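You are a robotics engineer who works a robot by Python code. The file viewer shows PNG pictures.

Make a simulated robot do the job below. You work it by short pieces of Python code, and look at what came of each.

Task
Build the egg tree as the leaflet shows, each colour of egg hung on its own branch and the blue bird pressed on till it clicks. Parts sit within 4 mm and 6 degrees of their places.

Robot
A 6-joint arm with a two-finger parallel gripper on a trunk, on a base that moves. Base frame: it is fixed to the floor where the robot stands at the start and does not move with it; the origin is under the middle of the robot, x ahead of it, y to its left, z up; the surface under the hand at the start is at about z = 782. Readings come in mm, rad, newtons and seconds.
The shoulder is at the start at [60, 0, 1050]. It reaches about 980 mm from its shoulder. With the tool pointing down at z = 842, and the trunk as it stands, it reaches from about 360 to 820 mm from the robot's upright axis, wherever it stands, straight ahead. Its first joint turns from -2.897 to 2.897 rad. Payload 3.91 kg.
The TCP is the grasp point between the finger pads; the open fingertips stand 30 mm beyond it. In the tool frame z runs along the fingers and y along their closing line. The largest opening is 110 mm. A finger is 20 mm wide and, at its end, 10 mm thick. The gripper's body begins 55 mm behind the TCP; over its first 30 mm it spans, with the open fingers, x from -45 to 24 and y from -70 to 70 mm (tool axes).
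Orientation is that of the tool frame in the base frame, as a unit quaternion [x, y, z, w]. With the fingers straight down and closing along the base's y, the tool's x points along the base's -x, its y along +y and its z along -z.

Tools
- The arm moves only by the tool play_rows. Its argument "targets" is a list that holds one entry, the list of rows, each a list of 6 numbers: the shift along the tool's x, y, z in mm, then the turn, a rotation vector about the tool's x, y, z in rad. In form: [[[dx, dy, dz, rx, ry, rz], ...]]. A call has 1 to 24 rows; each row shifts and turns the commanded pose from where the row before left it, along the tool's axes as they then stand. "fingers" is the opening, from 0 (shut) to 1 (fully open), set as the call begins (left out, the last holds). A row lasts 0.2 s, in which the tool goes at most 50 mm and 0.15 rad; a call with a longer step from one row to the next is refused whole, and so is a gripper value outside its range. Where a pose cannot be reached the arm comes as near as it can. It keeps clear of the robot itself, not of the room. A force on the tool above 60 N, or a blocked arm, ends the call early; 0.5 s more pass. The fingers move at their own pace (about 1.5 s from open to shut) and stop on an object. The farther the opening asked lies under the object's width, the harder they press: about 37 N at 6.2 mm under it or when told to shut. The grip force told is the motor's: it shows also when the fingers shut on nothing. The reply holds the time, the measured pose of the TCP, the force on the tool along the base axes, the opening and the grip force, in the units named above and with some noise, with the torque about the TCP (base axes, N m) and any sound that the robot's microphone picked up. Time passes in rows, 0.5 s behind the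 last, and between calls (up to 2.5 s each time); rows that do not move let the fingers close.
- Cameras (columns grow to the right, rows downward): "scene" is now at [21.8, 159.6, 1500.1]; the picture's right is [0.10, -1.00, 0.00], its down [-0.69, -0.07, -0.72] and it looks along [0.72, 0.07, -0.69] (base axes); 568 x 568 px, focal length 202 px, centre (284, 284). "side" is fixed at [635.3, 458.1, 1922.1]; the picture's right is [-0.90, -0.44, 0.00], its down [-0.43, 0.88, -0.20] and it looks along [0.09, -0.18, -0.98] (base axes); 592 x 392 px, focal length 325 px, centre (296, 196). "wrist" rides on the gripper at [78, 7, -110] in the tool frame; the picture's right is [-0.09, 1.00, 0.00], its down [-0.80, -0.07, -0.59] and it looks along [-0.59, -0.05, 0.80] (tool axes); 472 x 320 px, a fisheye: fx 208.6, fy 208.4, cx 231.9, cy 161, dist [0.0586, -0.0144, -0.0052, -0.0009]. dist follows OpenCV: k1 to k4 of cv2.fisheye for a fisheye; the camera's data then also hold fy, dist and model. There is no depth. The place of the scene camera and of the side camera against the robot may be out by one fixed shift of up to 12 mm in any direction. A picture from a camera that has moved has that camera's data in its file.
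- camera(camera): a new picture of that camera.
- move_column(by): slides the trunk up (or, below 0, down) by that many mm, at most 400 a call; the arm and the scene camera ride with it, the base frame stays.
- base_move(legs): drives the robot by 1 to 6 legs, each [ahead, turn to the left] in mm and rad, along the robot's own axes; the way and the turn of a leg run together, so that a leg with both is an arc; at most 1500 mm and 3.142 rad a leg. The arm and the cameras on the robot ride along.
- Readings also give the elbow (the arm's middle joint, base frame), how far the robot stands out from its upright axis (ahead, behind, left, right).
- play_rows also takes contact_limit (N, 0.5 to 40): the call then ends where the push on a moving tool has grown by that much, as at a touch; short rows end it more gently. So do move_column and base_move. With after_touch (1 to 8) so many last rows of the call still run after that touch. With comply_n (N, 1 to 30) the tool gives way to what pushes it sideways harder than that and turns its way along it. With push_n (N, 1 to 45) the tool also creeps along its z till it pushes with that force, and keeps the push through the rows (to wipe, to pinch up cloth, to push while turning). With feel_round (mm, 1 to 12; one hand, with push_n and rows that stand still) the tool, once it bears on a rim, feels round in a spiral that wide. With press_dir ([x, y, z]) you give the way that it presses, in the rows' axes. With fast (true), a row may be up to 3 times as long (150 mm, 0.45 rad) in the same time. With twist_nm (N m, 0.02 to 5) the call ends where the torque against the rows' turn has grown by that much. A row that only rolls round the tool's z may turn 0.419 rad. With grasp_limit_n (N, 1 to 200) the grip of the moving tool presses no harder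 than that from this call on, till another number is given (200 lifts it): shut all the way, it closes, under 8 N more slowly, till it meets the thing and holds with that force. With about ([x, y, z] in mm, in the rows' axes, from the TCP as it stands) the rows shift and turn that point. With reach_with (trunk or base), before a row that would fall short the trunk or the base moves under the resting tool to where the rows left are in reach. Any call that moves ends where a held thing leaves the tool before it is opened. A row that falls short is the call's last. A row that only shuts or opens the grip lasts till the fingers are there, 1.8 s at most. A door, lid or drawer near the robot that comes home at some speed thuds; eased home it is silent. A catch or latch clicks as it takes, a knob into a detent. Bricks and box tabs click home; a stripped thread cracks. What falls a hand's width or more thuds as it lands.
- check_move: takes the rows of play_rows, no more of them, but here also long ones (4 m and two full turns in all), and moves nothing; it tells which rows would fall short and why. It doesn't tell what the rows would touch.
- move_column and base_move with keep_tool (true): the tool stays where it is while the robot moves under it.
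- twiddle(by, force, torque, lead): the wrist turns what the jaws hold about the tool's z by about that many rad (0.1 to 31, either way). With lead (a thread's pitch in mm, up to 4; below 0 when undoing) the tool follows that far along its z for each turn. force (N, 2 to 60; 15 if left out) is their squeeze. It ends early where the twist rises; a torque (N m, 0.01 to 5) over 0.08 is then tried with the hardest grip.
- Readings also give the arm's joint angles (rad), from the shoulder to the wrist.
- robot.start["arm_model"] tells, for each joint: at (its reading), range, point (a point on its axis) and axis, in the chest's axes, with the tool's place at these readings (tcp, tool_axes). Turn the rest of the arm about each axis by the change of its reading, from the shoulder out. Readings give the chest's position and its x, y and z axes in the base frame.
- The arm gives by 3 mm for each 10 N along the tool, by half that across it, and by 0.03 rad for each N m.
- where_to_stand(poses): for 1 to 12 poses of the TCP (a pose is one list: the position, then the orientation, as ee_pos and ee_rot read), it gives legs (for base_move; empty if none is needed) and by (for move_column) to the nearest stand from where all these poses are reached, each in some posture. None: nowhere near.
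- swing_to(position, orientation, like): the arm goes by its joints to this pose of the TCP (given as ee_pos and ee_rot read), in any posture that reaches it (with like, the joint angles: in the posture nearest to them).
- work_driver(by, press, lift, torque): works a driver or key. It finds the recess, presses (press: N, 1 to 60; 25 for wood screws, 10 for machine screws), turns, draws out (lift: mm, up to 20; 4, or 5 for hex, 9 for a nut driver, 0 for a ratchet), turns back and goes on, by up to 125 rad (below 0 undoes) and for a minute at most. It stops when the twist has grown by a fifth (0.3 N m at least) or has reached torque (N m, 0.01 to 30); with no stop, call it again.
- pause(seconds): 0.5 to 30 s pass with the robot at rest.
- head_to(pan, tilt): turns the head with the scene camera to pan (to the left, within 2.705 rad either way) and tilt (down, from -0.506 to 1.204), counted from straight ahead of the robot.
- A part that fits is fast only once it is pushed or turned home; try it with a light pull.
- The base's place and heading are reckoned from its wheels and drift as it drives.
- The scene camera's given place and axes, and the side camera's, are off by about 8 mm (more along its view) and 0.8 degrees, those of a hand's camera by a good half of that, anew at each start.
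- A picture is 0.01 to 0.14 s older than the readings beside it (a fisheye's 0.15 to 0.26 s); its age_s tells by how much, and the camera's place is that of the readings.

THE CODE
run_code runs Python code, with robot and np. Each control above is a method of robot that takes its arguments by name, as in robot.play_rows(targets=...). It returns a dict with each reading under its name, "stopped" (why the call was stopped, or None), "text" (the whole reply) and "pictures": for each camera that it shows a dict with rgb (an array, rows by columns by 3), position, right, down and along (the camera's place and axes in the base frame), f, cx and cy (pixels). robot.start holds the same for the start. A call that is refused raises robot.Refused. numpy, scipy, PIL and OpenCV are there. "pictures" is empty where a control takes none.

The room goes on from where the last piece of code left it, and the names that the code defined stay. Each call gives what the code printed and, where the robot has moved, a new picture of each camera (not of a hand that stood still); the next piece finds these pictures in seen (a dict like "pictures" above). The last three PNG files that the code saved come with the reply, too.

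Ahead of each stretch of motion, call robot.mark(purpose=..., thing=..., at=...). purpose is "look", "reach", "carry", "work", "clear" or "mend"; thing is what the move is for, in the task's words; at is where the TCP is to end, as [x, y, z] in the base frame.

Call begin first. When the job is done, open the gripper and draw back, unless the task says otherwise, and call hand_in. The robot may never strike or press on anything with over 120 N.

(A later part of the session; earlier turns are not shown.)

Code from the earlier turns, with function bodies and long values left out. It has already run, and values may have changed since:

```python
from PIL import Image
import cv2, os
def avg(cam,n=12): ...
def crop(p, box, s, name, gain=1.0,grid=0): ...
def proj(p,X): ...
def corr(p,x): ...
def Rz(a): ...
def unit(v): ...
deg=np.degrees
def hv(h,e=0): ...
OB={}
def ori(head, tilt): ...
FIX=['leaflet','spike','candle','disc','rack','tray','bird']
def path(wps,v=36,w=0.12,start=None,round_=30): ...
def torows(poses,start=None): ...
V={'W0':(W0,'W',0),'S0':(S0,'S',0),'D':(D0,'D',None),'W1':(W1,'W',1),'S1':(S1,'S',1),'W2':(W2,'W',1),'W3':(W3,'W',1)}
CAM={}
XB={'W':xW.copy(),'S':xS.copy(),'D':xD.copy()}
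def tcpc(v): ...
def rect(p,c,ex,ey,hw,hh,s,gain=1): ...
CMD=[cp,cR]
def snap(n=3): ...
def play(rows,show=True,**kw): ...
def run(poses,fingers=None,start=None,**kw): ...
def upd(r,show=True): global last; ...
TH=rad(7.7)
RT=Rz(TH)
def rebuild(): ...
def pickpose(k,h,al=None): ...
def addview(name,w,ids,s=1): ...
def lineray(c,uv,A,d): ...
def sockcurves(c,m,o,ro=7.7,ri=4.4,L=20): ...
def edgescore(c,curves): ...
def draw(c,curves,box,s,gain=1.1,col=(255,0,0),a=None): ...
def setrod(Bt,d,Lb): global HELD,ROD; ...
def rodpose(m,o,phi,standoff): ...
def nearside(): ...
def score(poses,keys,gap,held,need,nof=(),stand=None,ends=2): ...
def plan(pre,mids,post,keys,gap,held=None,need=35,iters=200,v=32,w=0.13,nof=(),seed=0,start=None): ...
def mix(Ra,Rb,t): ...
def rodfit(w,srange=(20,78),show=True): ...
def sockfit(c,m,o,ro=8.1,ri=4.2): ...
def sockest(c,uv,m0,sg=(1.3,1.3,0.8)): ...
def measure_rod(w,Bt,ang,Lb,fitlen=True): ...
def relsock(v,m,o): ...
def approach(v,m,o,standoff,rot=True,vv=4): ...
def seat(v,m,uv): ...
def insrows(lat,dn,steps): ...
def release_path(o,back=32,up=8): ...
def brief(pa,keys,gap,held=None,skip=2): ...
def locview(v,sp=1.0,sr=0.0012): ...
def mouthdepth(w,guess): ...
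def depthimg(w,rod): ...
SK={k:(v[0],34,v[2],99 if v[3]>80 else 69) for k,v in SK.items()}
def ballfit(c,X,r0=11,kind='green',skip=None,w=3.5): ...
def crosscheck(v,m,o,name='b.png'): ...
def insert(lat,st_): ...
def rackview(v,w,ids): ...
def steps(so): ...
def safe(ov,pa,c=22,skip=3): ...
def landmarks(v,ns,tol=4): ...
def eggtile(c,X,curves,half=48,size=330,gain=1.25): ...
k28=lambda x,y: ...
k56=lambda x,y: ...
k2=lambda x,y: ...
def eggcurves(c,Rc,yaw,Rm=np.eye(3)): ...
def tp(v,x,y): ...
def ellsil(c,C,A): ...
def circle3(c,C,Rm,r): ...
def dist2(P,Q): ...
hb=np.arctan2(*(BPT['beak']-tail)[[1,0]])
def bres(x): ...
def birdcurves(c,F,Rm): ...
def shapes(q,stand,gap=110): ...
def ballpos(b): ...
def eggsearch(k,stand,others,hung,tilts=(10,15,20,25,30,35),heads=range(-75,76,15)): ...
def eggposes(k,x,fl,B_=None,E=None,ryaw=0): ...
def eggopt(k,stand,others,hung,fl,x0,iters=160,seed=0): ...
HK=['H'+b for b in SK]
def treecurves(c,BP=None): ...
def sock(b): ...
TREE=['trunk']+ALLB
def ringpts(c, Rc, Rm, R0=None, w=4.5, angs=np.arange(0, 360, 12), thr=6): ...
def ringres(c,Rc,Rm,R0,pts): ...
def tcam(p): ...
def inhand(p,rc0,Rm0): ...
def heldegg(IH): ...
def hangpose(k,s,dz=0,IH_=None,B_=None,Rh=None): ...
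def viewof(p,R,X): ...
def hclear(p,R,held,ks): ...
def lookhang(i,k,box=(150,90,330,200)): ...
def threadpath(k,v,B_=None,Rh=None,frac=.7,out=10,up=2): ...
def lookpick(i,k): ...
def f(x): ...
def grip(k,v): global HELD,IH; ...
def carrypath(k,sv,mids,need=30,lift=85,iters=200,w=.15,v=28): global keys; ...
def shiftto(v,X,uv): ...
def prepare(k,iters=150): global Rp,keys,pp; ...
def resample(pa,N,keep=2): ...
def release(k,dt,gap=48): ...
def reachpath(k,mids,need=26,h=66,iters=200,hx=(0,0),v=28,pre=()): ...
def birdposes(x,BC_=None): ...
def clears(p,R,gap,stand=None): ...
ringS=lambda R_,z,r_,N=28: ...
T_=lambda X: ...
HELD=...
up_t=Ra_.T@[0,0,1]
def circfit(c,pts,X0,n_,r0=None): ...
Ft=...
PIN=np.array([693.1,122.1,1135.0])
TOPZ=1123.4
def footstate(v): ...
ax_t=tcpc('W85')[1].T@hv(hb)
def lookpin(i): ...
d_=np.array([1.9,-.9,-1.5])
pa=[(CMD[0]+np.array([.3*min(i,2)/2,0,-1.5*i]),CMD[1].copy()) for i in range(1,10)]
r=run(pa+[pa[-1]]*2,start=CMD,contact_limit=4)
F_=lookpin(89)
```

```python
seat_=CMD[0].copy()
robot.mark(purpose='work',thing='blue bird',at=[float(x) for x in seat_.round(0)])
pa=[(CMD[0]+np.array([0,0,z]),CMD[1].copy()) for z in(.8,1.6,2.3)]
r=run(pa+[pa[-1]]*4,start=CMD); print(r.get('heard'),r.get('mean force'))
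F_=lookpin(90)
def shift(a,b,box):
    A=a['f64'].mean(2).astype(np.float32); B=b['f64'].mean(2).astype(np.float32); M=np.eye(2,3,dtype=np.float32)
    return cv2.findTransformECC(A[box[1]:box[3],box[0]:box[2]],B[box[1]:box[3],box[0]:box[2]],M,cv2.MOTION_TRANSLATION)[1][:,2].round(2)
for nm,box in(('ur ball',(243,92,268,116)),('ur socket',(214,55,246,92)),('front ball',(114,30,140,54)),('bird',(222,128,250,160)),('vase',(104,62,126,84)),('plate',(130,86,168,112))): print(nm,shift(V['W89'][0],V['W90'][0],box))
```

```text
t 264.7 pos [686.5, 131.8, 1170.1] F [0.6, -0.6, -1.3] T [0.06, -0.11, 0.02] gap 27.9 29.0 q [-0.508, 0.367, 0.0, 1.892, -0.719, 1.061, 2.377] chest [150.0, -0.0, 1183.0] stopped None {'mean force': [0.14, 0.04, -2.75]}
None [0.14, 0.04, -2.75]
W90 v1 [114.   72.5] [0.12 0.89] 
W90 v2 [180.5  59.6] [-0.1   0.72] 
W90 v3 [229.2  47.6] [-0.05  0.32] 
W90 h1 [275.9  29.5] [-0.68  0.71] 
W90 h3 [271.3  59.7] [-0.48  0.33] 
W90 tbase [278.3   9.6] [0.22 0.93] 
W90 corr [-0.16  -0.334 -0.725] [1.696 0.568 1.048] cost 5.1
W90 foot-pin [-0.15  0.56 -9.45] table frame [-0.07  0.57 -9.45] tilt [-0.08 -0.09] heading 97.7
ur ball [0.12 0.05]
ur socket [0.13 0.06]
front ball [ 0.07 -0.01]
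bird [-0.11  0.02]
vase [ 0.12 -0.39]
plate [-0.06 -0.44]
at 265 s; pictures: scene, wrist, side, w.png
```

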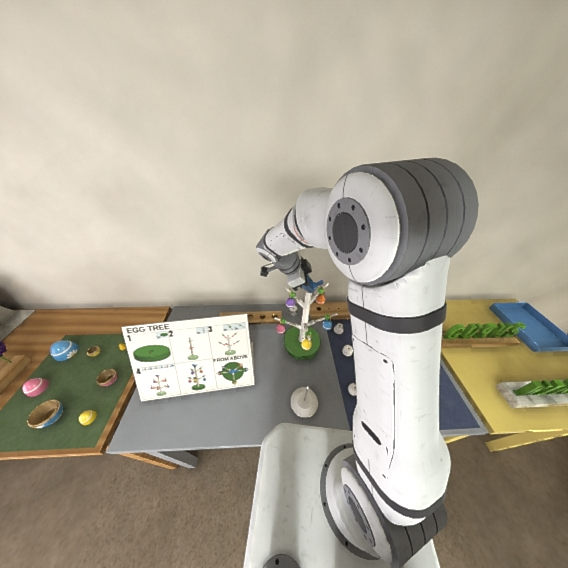

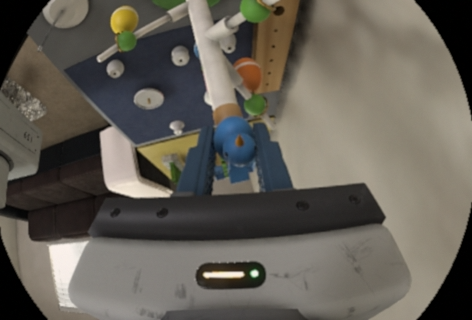

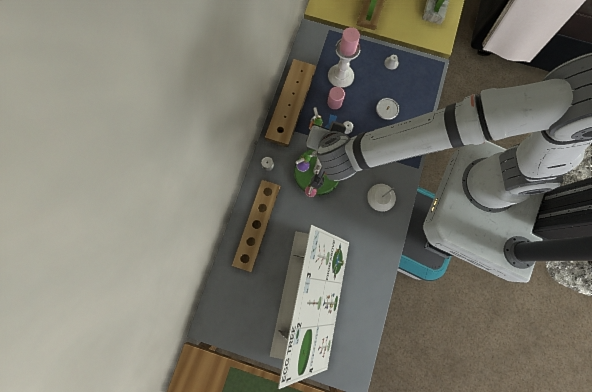

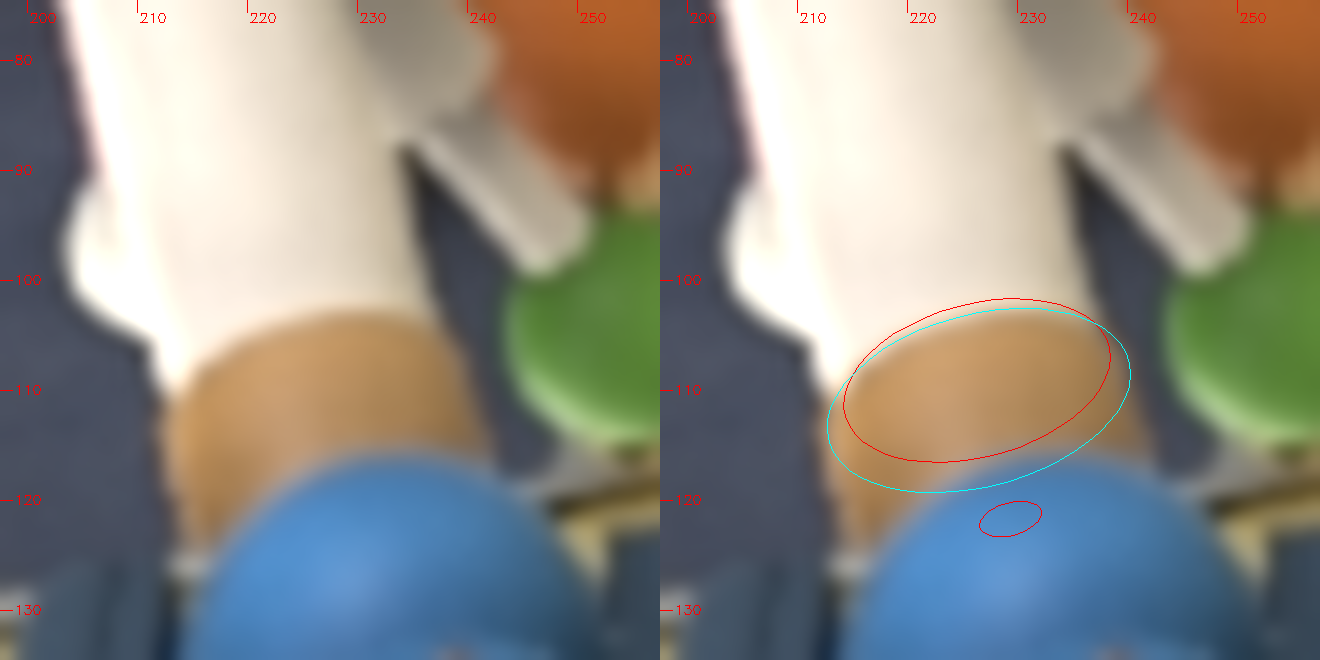

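```python
pa=[(seat_+np.array([0,0,z]),CMD[1].copy()) for z in(1.2,0,-1,-1.8)]
r=run(pa+[pa[-1]]*3,start=CMD); print(r.get('heard'),r.get('mean force'))
F_=lookpin(91)
for nm,box in(('ur ball',(243,92,268,116)),('ur socket',(214,55,246,92)),('bird',(222,128,250,160)),('vase',(104,62,126,84)),('plate',(130,86,168,112))): print(nm,shift(V['W89'][0],V['W91'][0],box))
```

```text
t 266.2 pos [686.3, 131.9, 1165.4] F [0.7, 0.3, 3.1] T [0.06, -0.14, 0.02] gap 27.8 29.0 q [-0.511, 0.368, 0.0, 1.897, -0.724, 1.056, 2.386] chest [149.7, -0.0, 1183.1] stopped None {'mean force': [0.2, 0.28, 2.45]}
None [0.2, 0.28, 2.45]
W91 v1 [113.6  73.7] [0.48 0.62] 
W91 v2 [180.3  60.6] [-0.02  0.94] 
W91 v3 [229.1  48.4] [ 0.31 -0.17] 
W91 h1 [275.9  30.1] [-0.1   0.37] 
W91 h3 [271.2  60.4] [-0.22  0.23] 
W91 tbase [278.3  10.2] [0.43 0.73] 
W91 corr [-0.294 -0.278 -0.501] [ 1.107 -0.711  1.05 ] cost 6.5
W91 foot-pin [ -1.18   0.51 -12.18] table frame [ -1.11   0.67 -12.18] tilt [-0.29 -0.09] heading 97.7
ur ball [0.08 0.04]
ur socket [-0.01 -0.07]
bird [-0.14 -0.03]
vase [0.13 0.33]
plate [0.09 0.31]
at 266 s; pictures: scene, wrist, side, w.png
```

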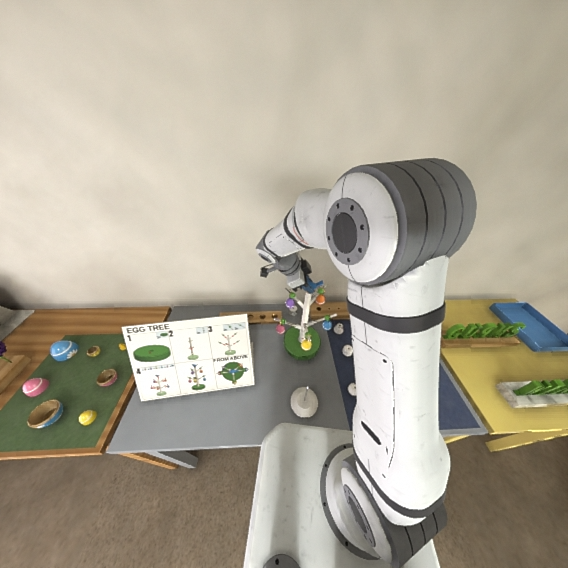

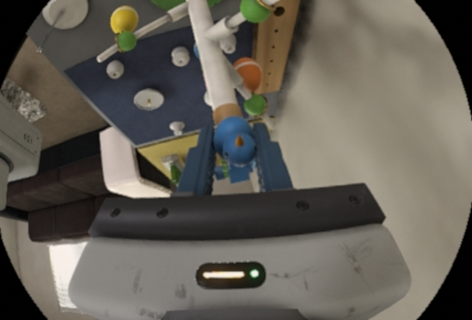

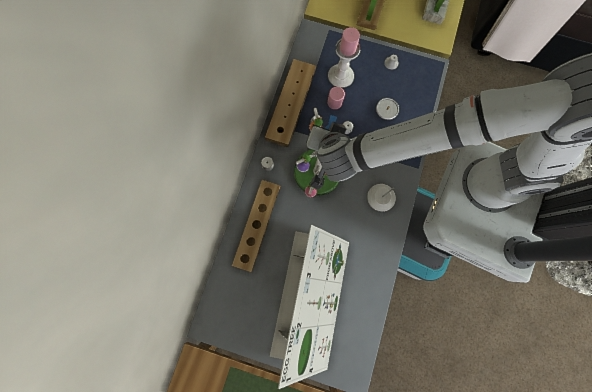

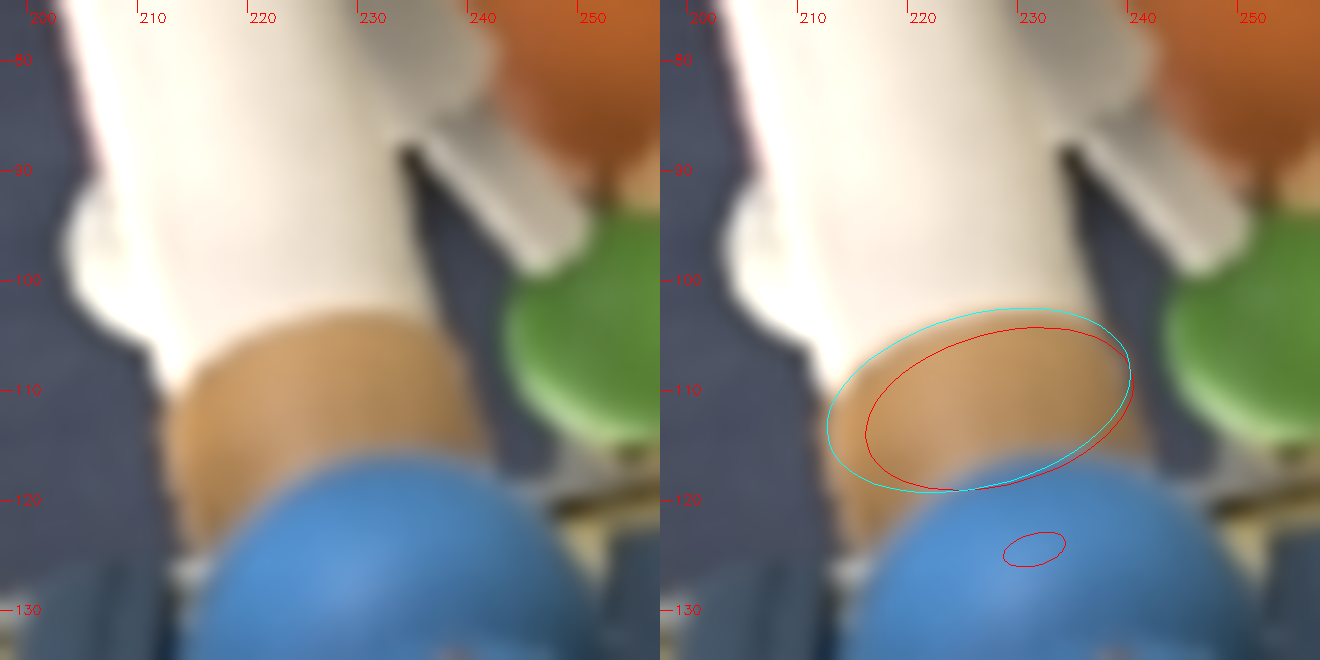

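```python
pa_,Ra_=tcpc('W91'); OB['birdtop']=np.c_[pa_+HELD[:,:3]@Ra_.T,HELD[:,3]]
here=(CMD[0].copy(),CMD[1].copy()); pe=np.array([545,195,1265.]); Re=ori(-50,16)
pa=[(here[0]-s_*here[1][:,2],here[1]) for s_ in(6,20,40)]; pa+=path([(here[0]-80*here[1][:,2],here[1]),(pe,Re)],v=28,w=.13,start=pa[-1])[1:]
keys=[x for x in FIX if x!='bird']+TREE+HK+['birdtop']
ov=brief(pa,keys,56,skip=0); print([x[5] for x in ov]); rw=np.array(torows(pa,CMD)); print(np.linalg.norm(rw[:,:3],axis=1).round(0),np.linalg.norm(rw[:,3:],axis=1).max())
print(viewof(pe,Re,[[693,122,1160],[693,122,813]]+[ballpos(b) for b in SK]).round(0).tolist())
assert min(x[5][0] for x in ov)>8 and min(x[5][0] for x in ov[4:])>18
robot.mark(purpose='clear',thing='blue bird',at=[float(x) for x in pe])
r=run([here]*4+pa+[pa[-1]]*3,start=CMD,fingers=.6); print(r.get('heard'))
V['W92']=(snap(8),'W',1); landmarks('W92',['gob','v1','v2','v3','h1','h3','tbase','dot']); locview('W92',1,.003)
crop(CAM['W92'],(130,20,340,200),6,'w.png',1.15)
cS=corr(avg('scene',12),XB['S']); cD=corr(avg('side',12),XB['D'])
Image.fromarray(np.hstack([crop(cS,(255,262,355,367),7,None),crop(cD,(272,100,372,205),7,None,1.2)])).save('sd.png')
```

```text
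n 11 max dq 0.13 min lim 0.52 clear [(12.1, 'birdtop/fr'), (14.1, 'birdtop/fr'), (16.2, 'birdtop/fl')] held None
[(12.1, 'birdtop/fr'), (14.1, 'birdtop/fr'), (16.2, 'birdtop/fl'), (35.9, 'birdtop/fl'), (48.1, 'birdtop/fl'), (58.8, 'birdtop/fl'), (71.4, 'birdtop/fl'), (87.4, 'birdtop/fl'), (105.8, 'birdtop/fl'), (125.9, 'birdtop/fl'), (136.6, 'birdtop/fl')]
[ 6. 14. 20. 34. 19. 20. 20. 20. 20. 20. 10.] 0.1193043812285331
[[268.0, 166.0], [250.0, 64.0], [221.0, 79.0], [283.0, 62.0], [232.0, 121.0], [295.0, 117.0], [259.0, 156.0]]
t 270.6 pos [545.6, 194.9, 1264.6] F [-0.4, 0.8, -0.2] T [-0.02, 0.01, 0.0] gap 65.7 0.0 q [-0.672, -0.035, 0.0, 2.039, -0.311, 1.112, 1.545] chest [149.7, -0.0, 1183.1] stopped None {'mean force': [-0.2, -0.1, 0.32]}
None
W92 gob [300.9  89.9] [-0.21  0.01] 
W92 v1 [150.6  75.6] [-0.39 -0.22] 
W92 dot [240.5  57.6] [-0.36 -0.11] 
W92 corr [0.221 0.01  0.188] [-0.339  1.291 -0.38 ] cost 0.3
at 271 s; pictures: scene, wrist, side, w.png, sd.png
```

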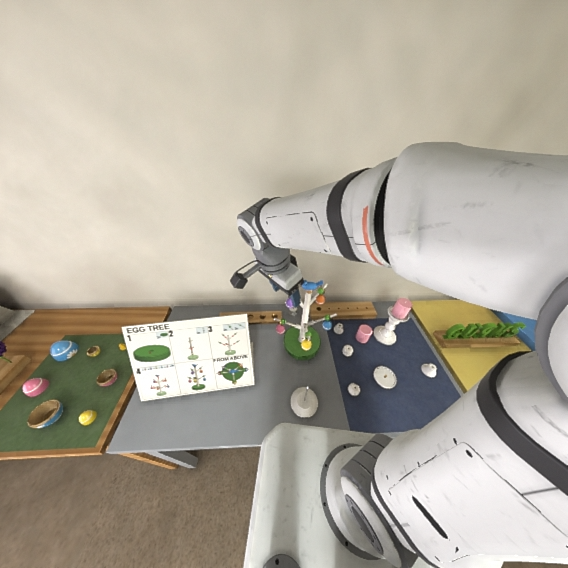

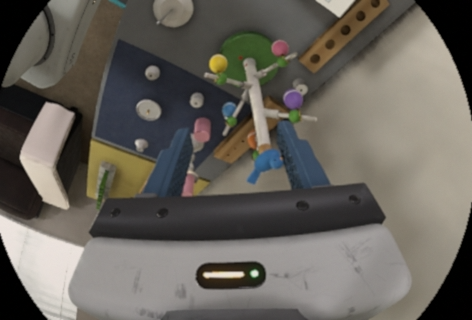

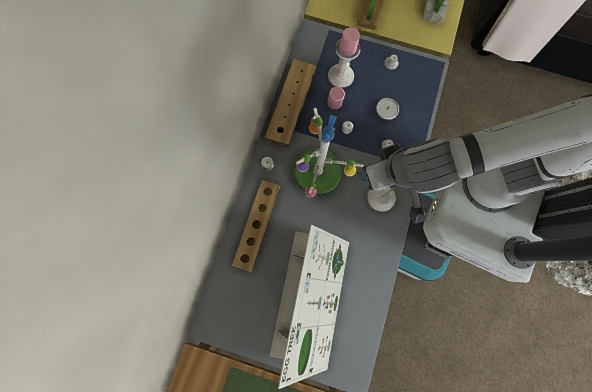

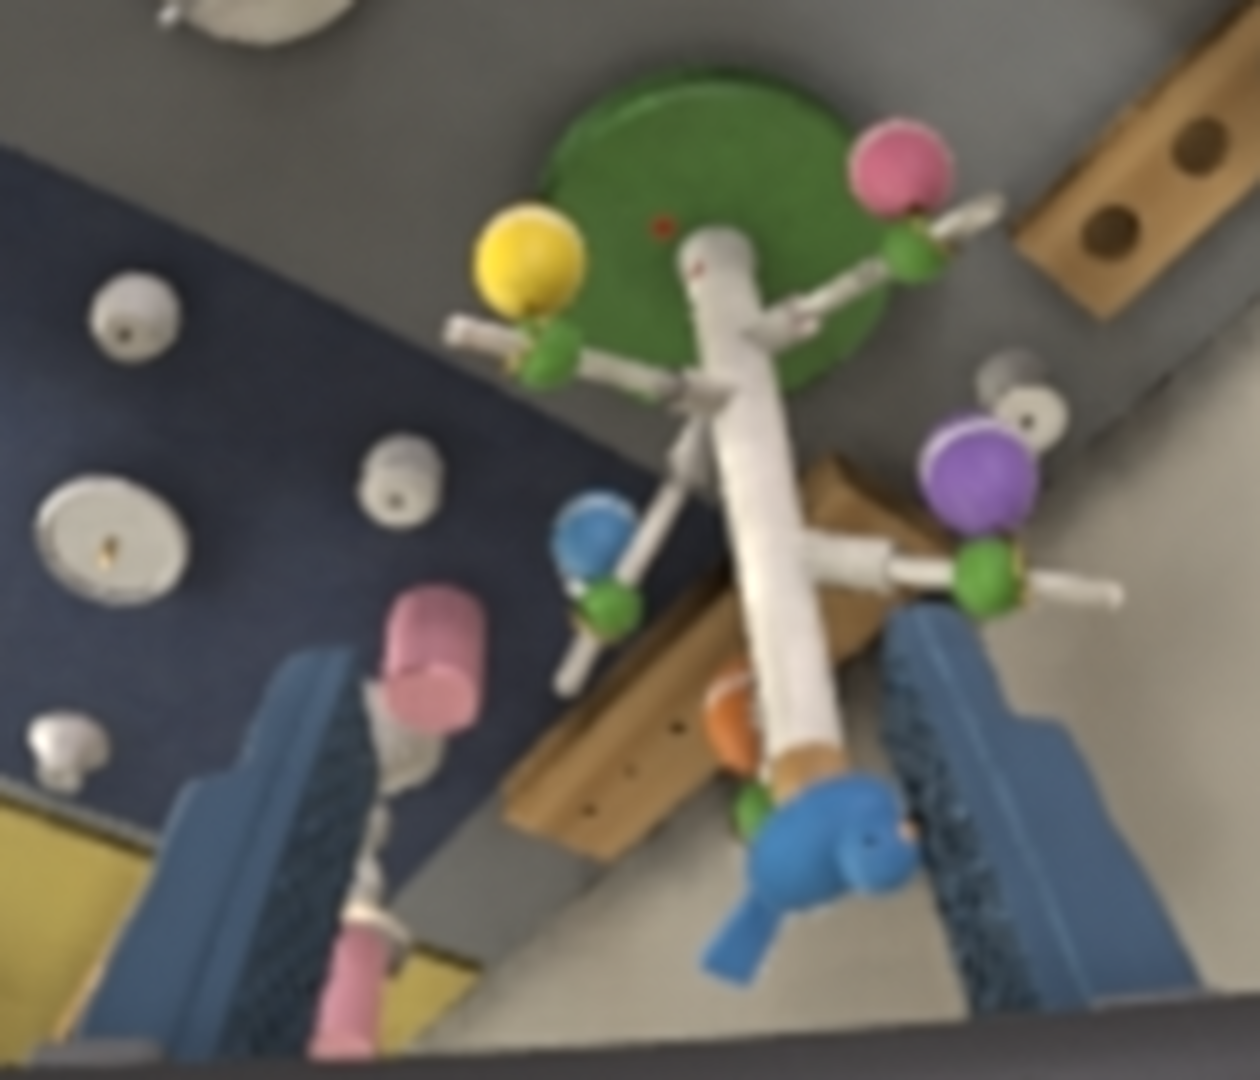

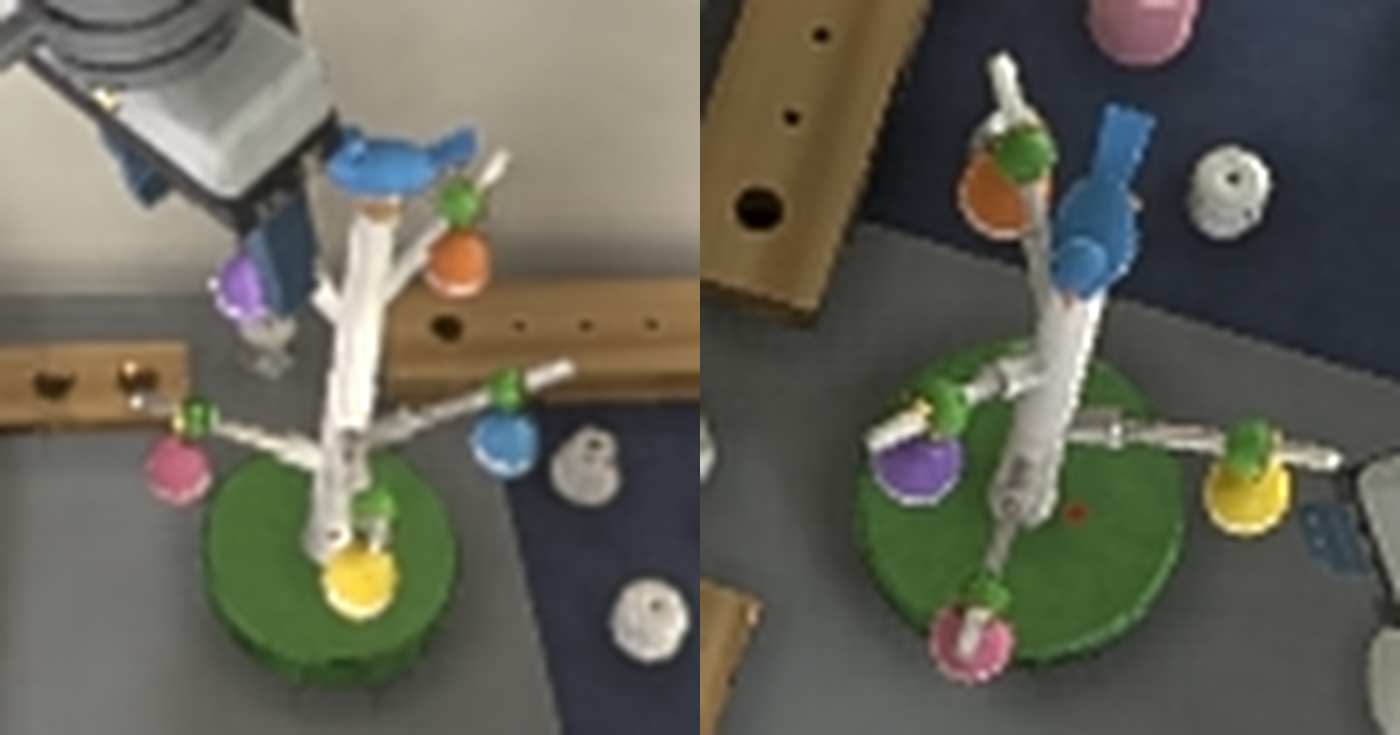

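```python
c=CAM['W92']; FT=np.array([692.7,121.8,TOPZ]); RB=Rz(TH+np.pi/2)
ims=[draw(c,treecurves(c)+birdcurves(c,FT,RB),(190,30,330,195),5,1.1),cv2.resize(draw(cD,treecurves(cD)+birdcurves(cD,FT,RB),(280,100,373,210),7.5,1.2),(700,825))]
Image.fromarray(np.hstack(ims)).save('w.png')
d0=V['D'][0]['f64']; d1=cD['f64']; bx=(215,0,450,392)
Image.fromarray(np.hstack([crop(d0,bx,2.2,None,1.2),crop(d1,bx,2.2,None,1.2),crop(np.abs(d1*d0.mean()/d1.mean()-d0)*3,bx,2.2,None)])).save('d.png')
A_,B2,C_=np.array([629,336,1044.]),np.array([526,738,1045.]),np.array([482,299,786.]); ex_=unit(A_-B2); ey_=unit(C_-A_)
Image.fromarray(rect(CAM['W81'],A_-ex_*150+ey_*160,ex_,ey_,160,155,3.4,1.0)).save('l.png')
```

```text
at 271 s; pictures: w.png, d.png, l.png
```

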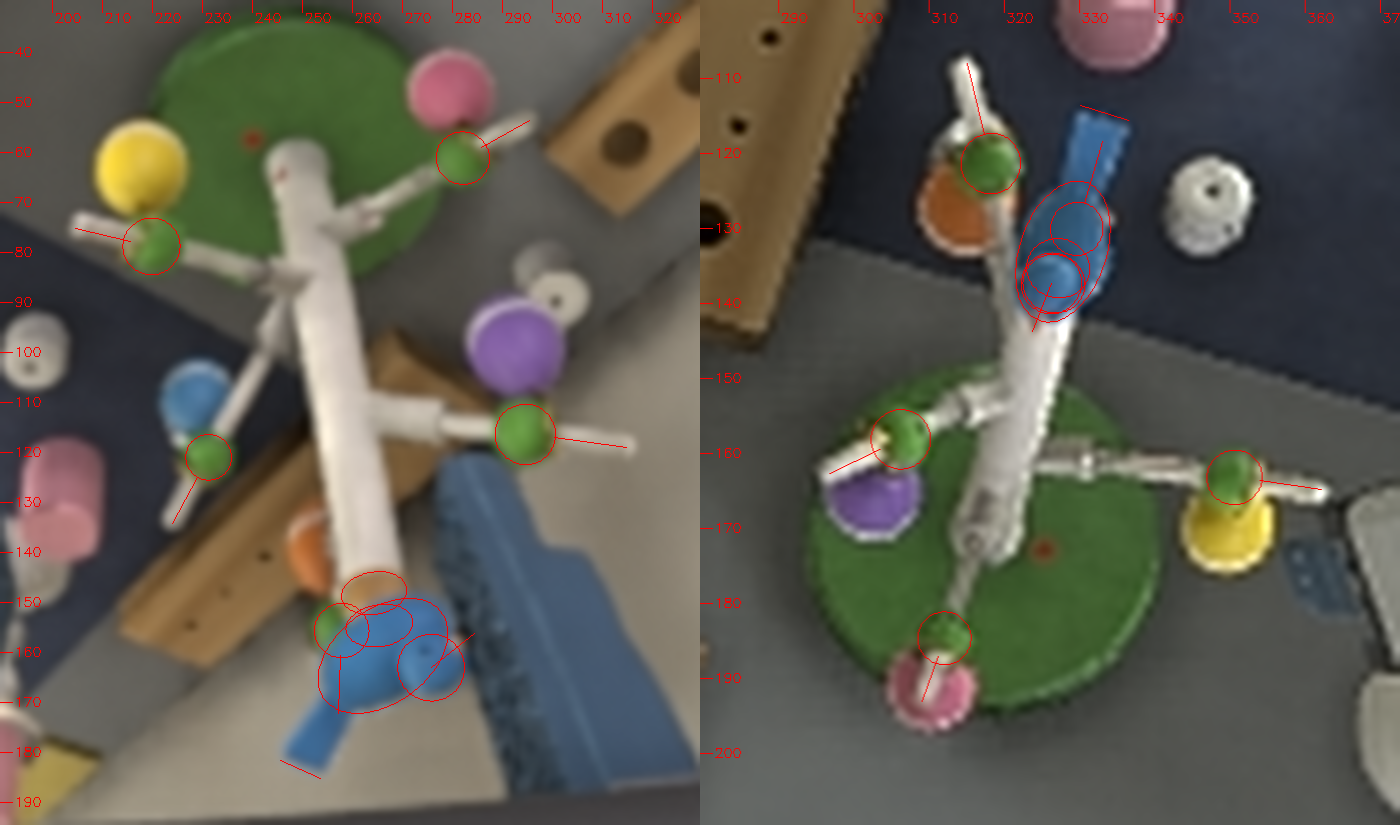

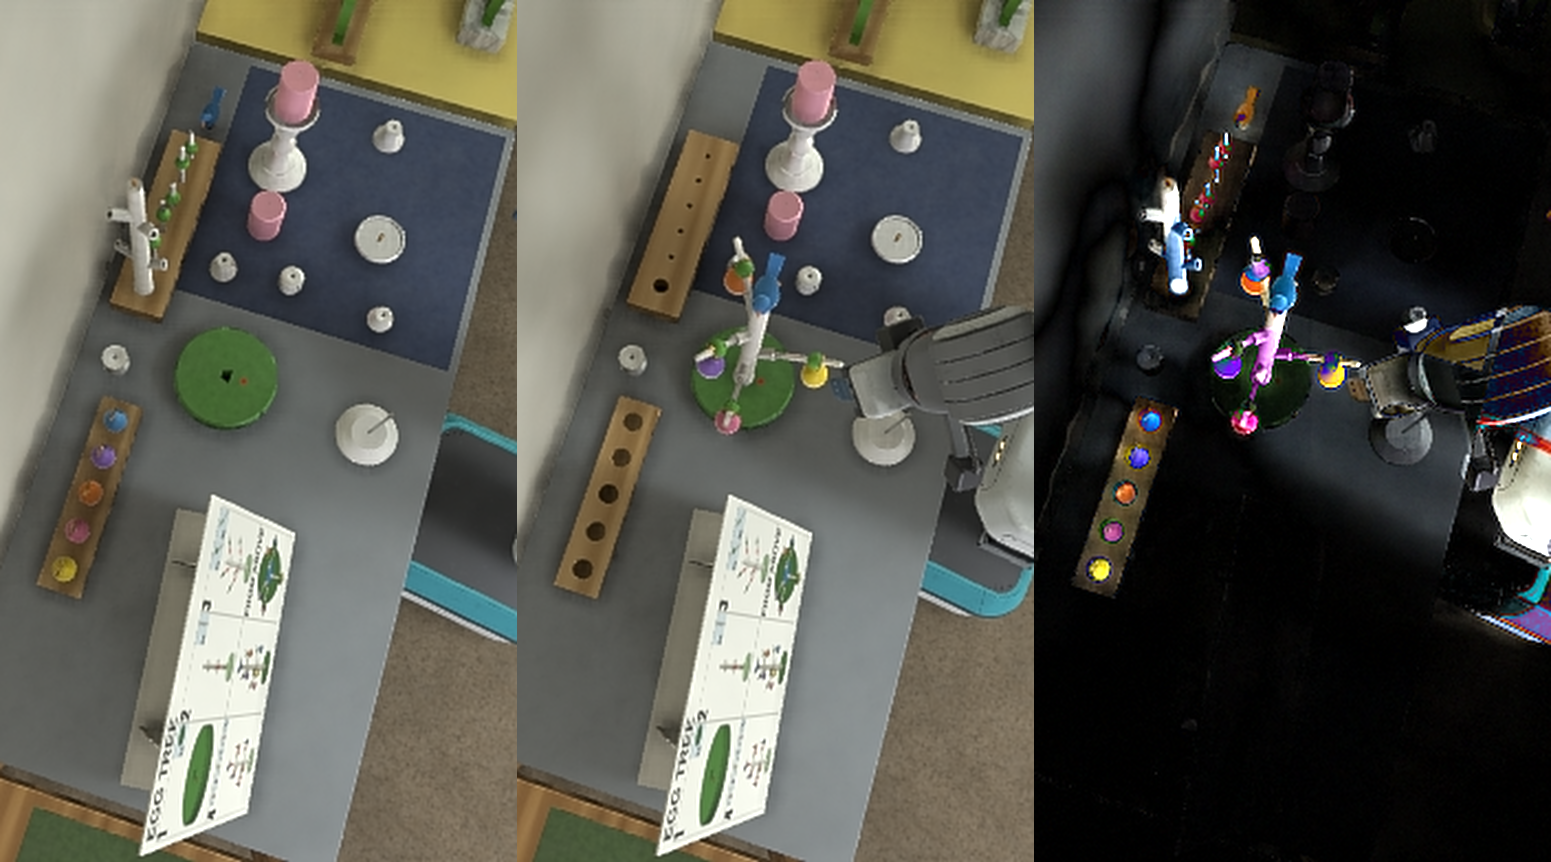

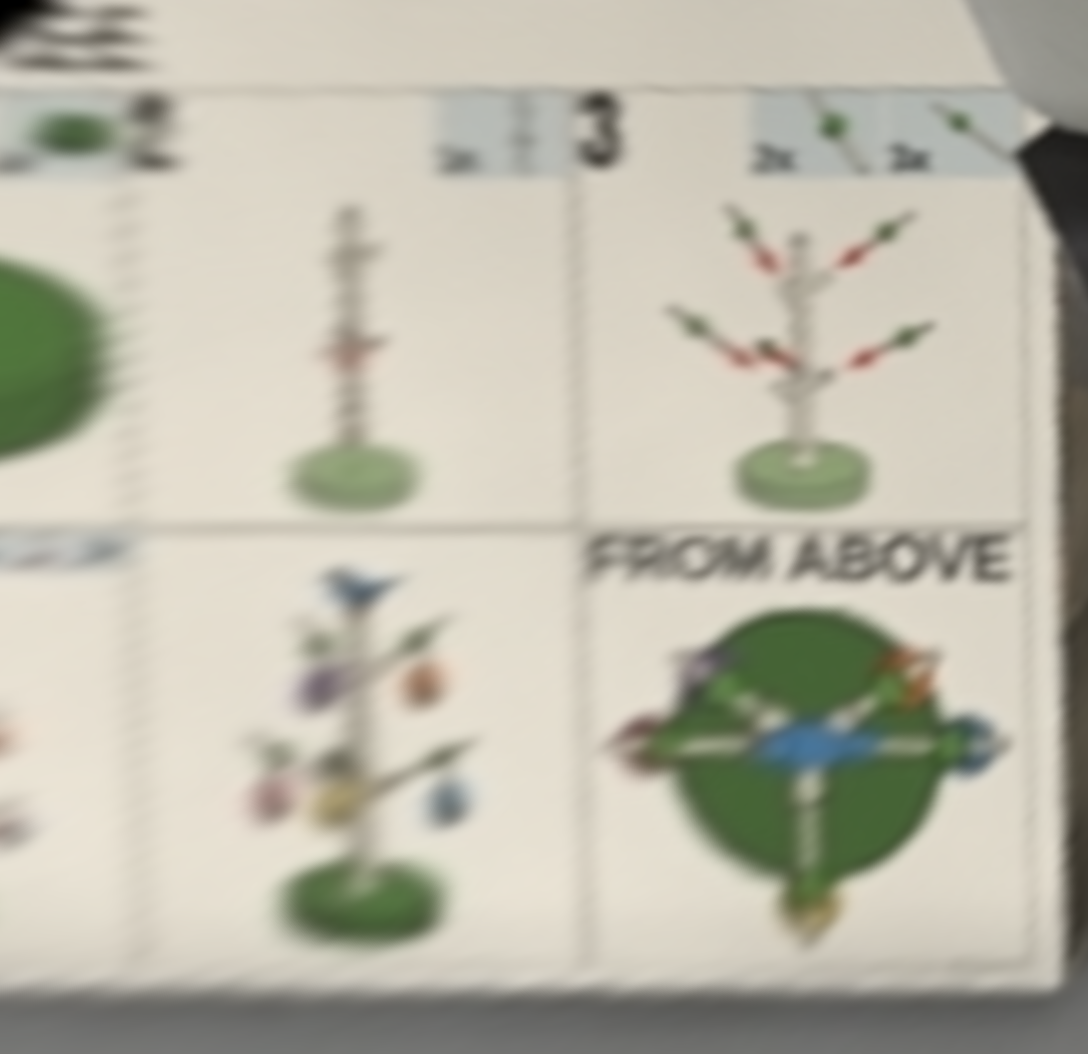

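Request:
hand_in()

```text
Handed in.
```

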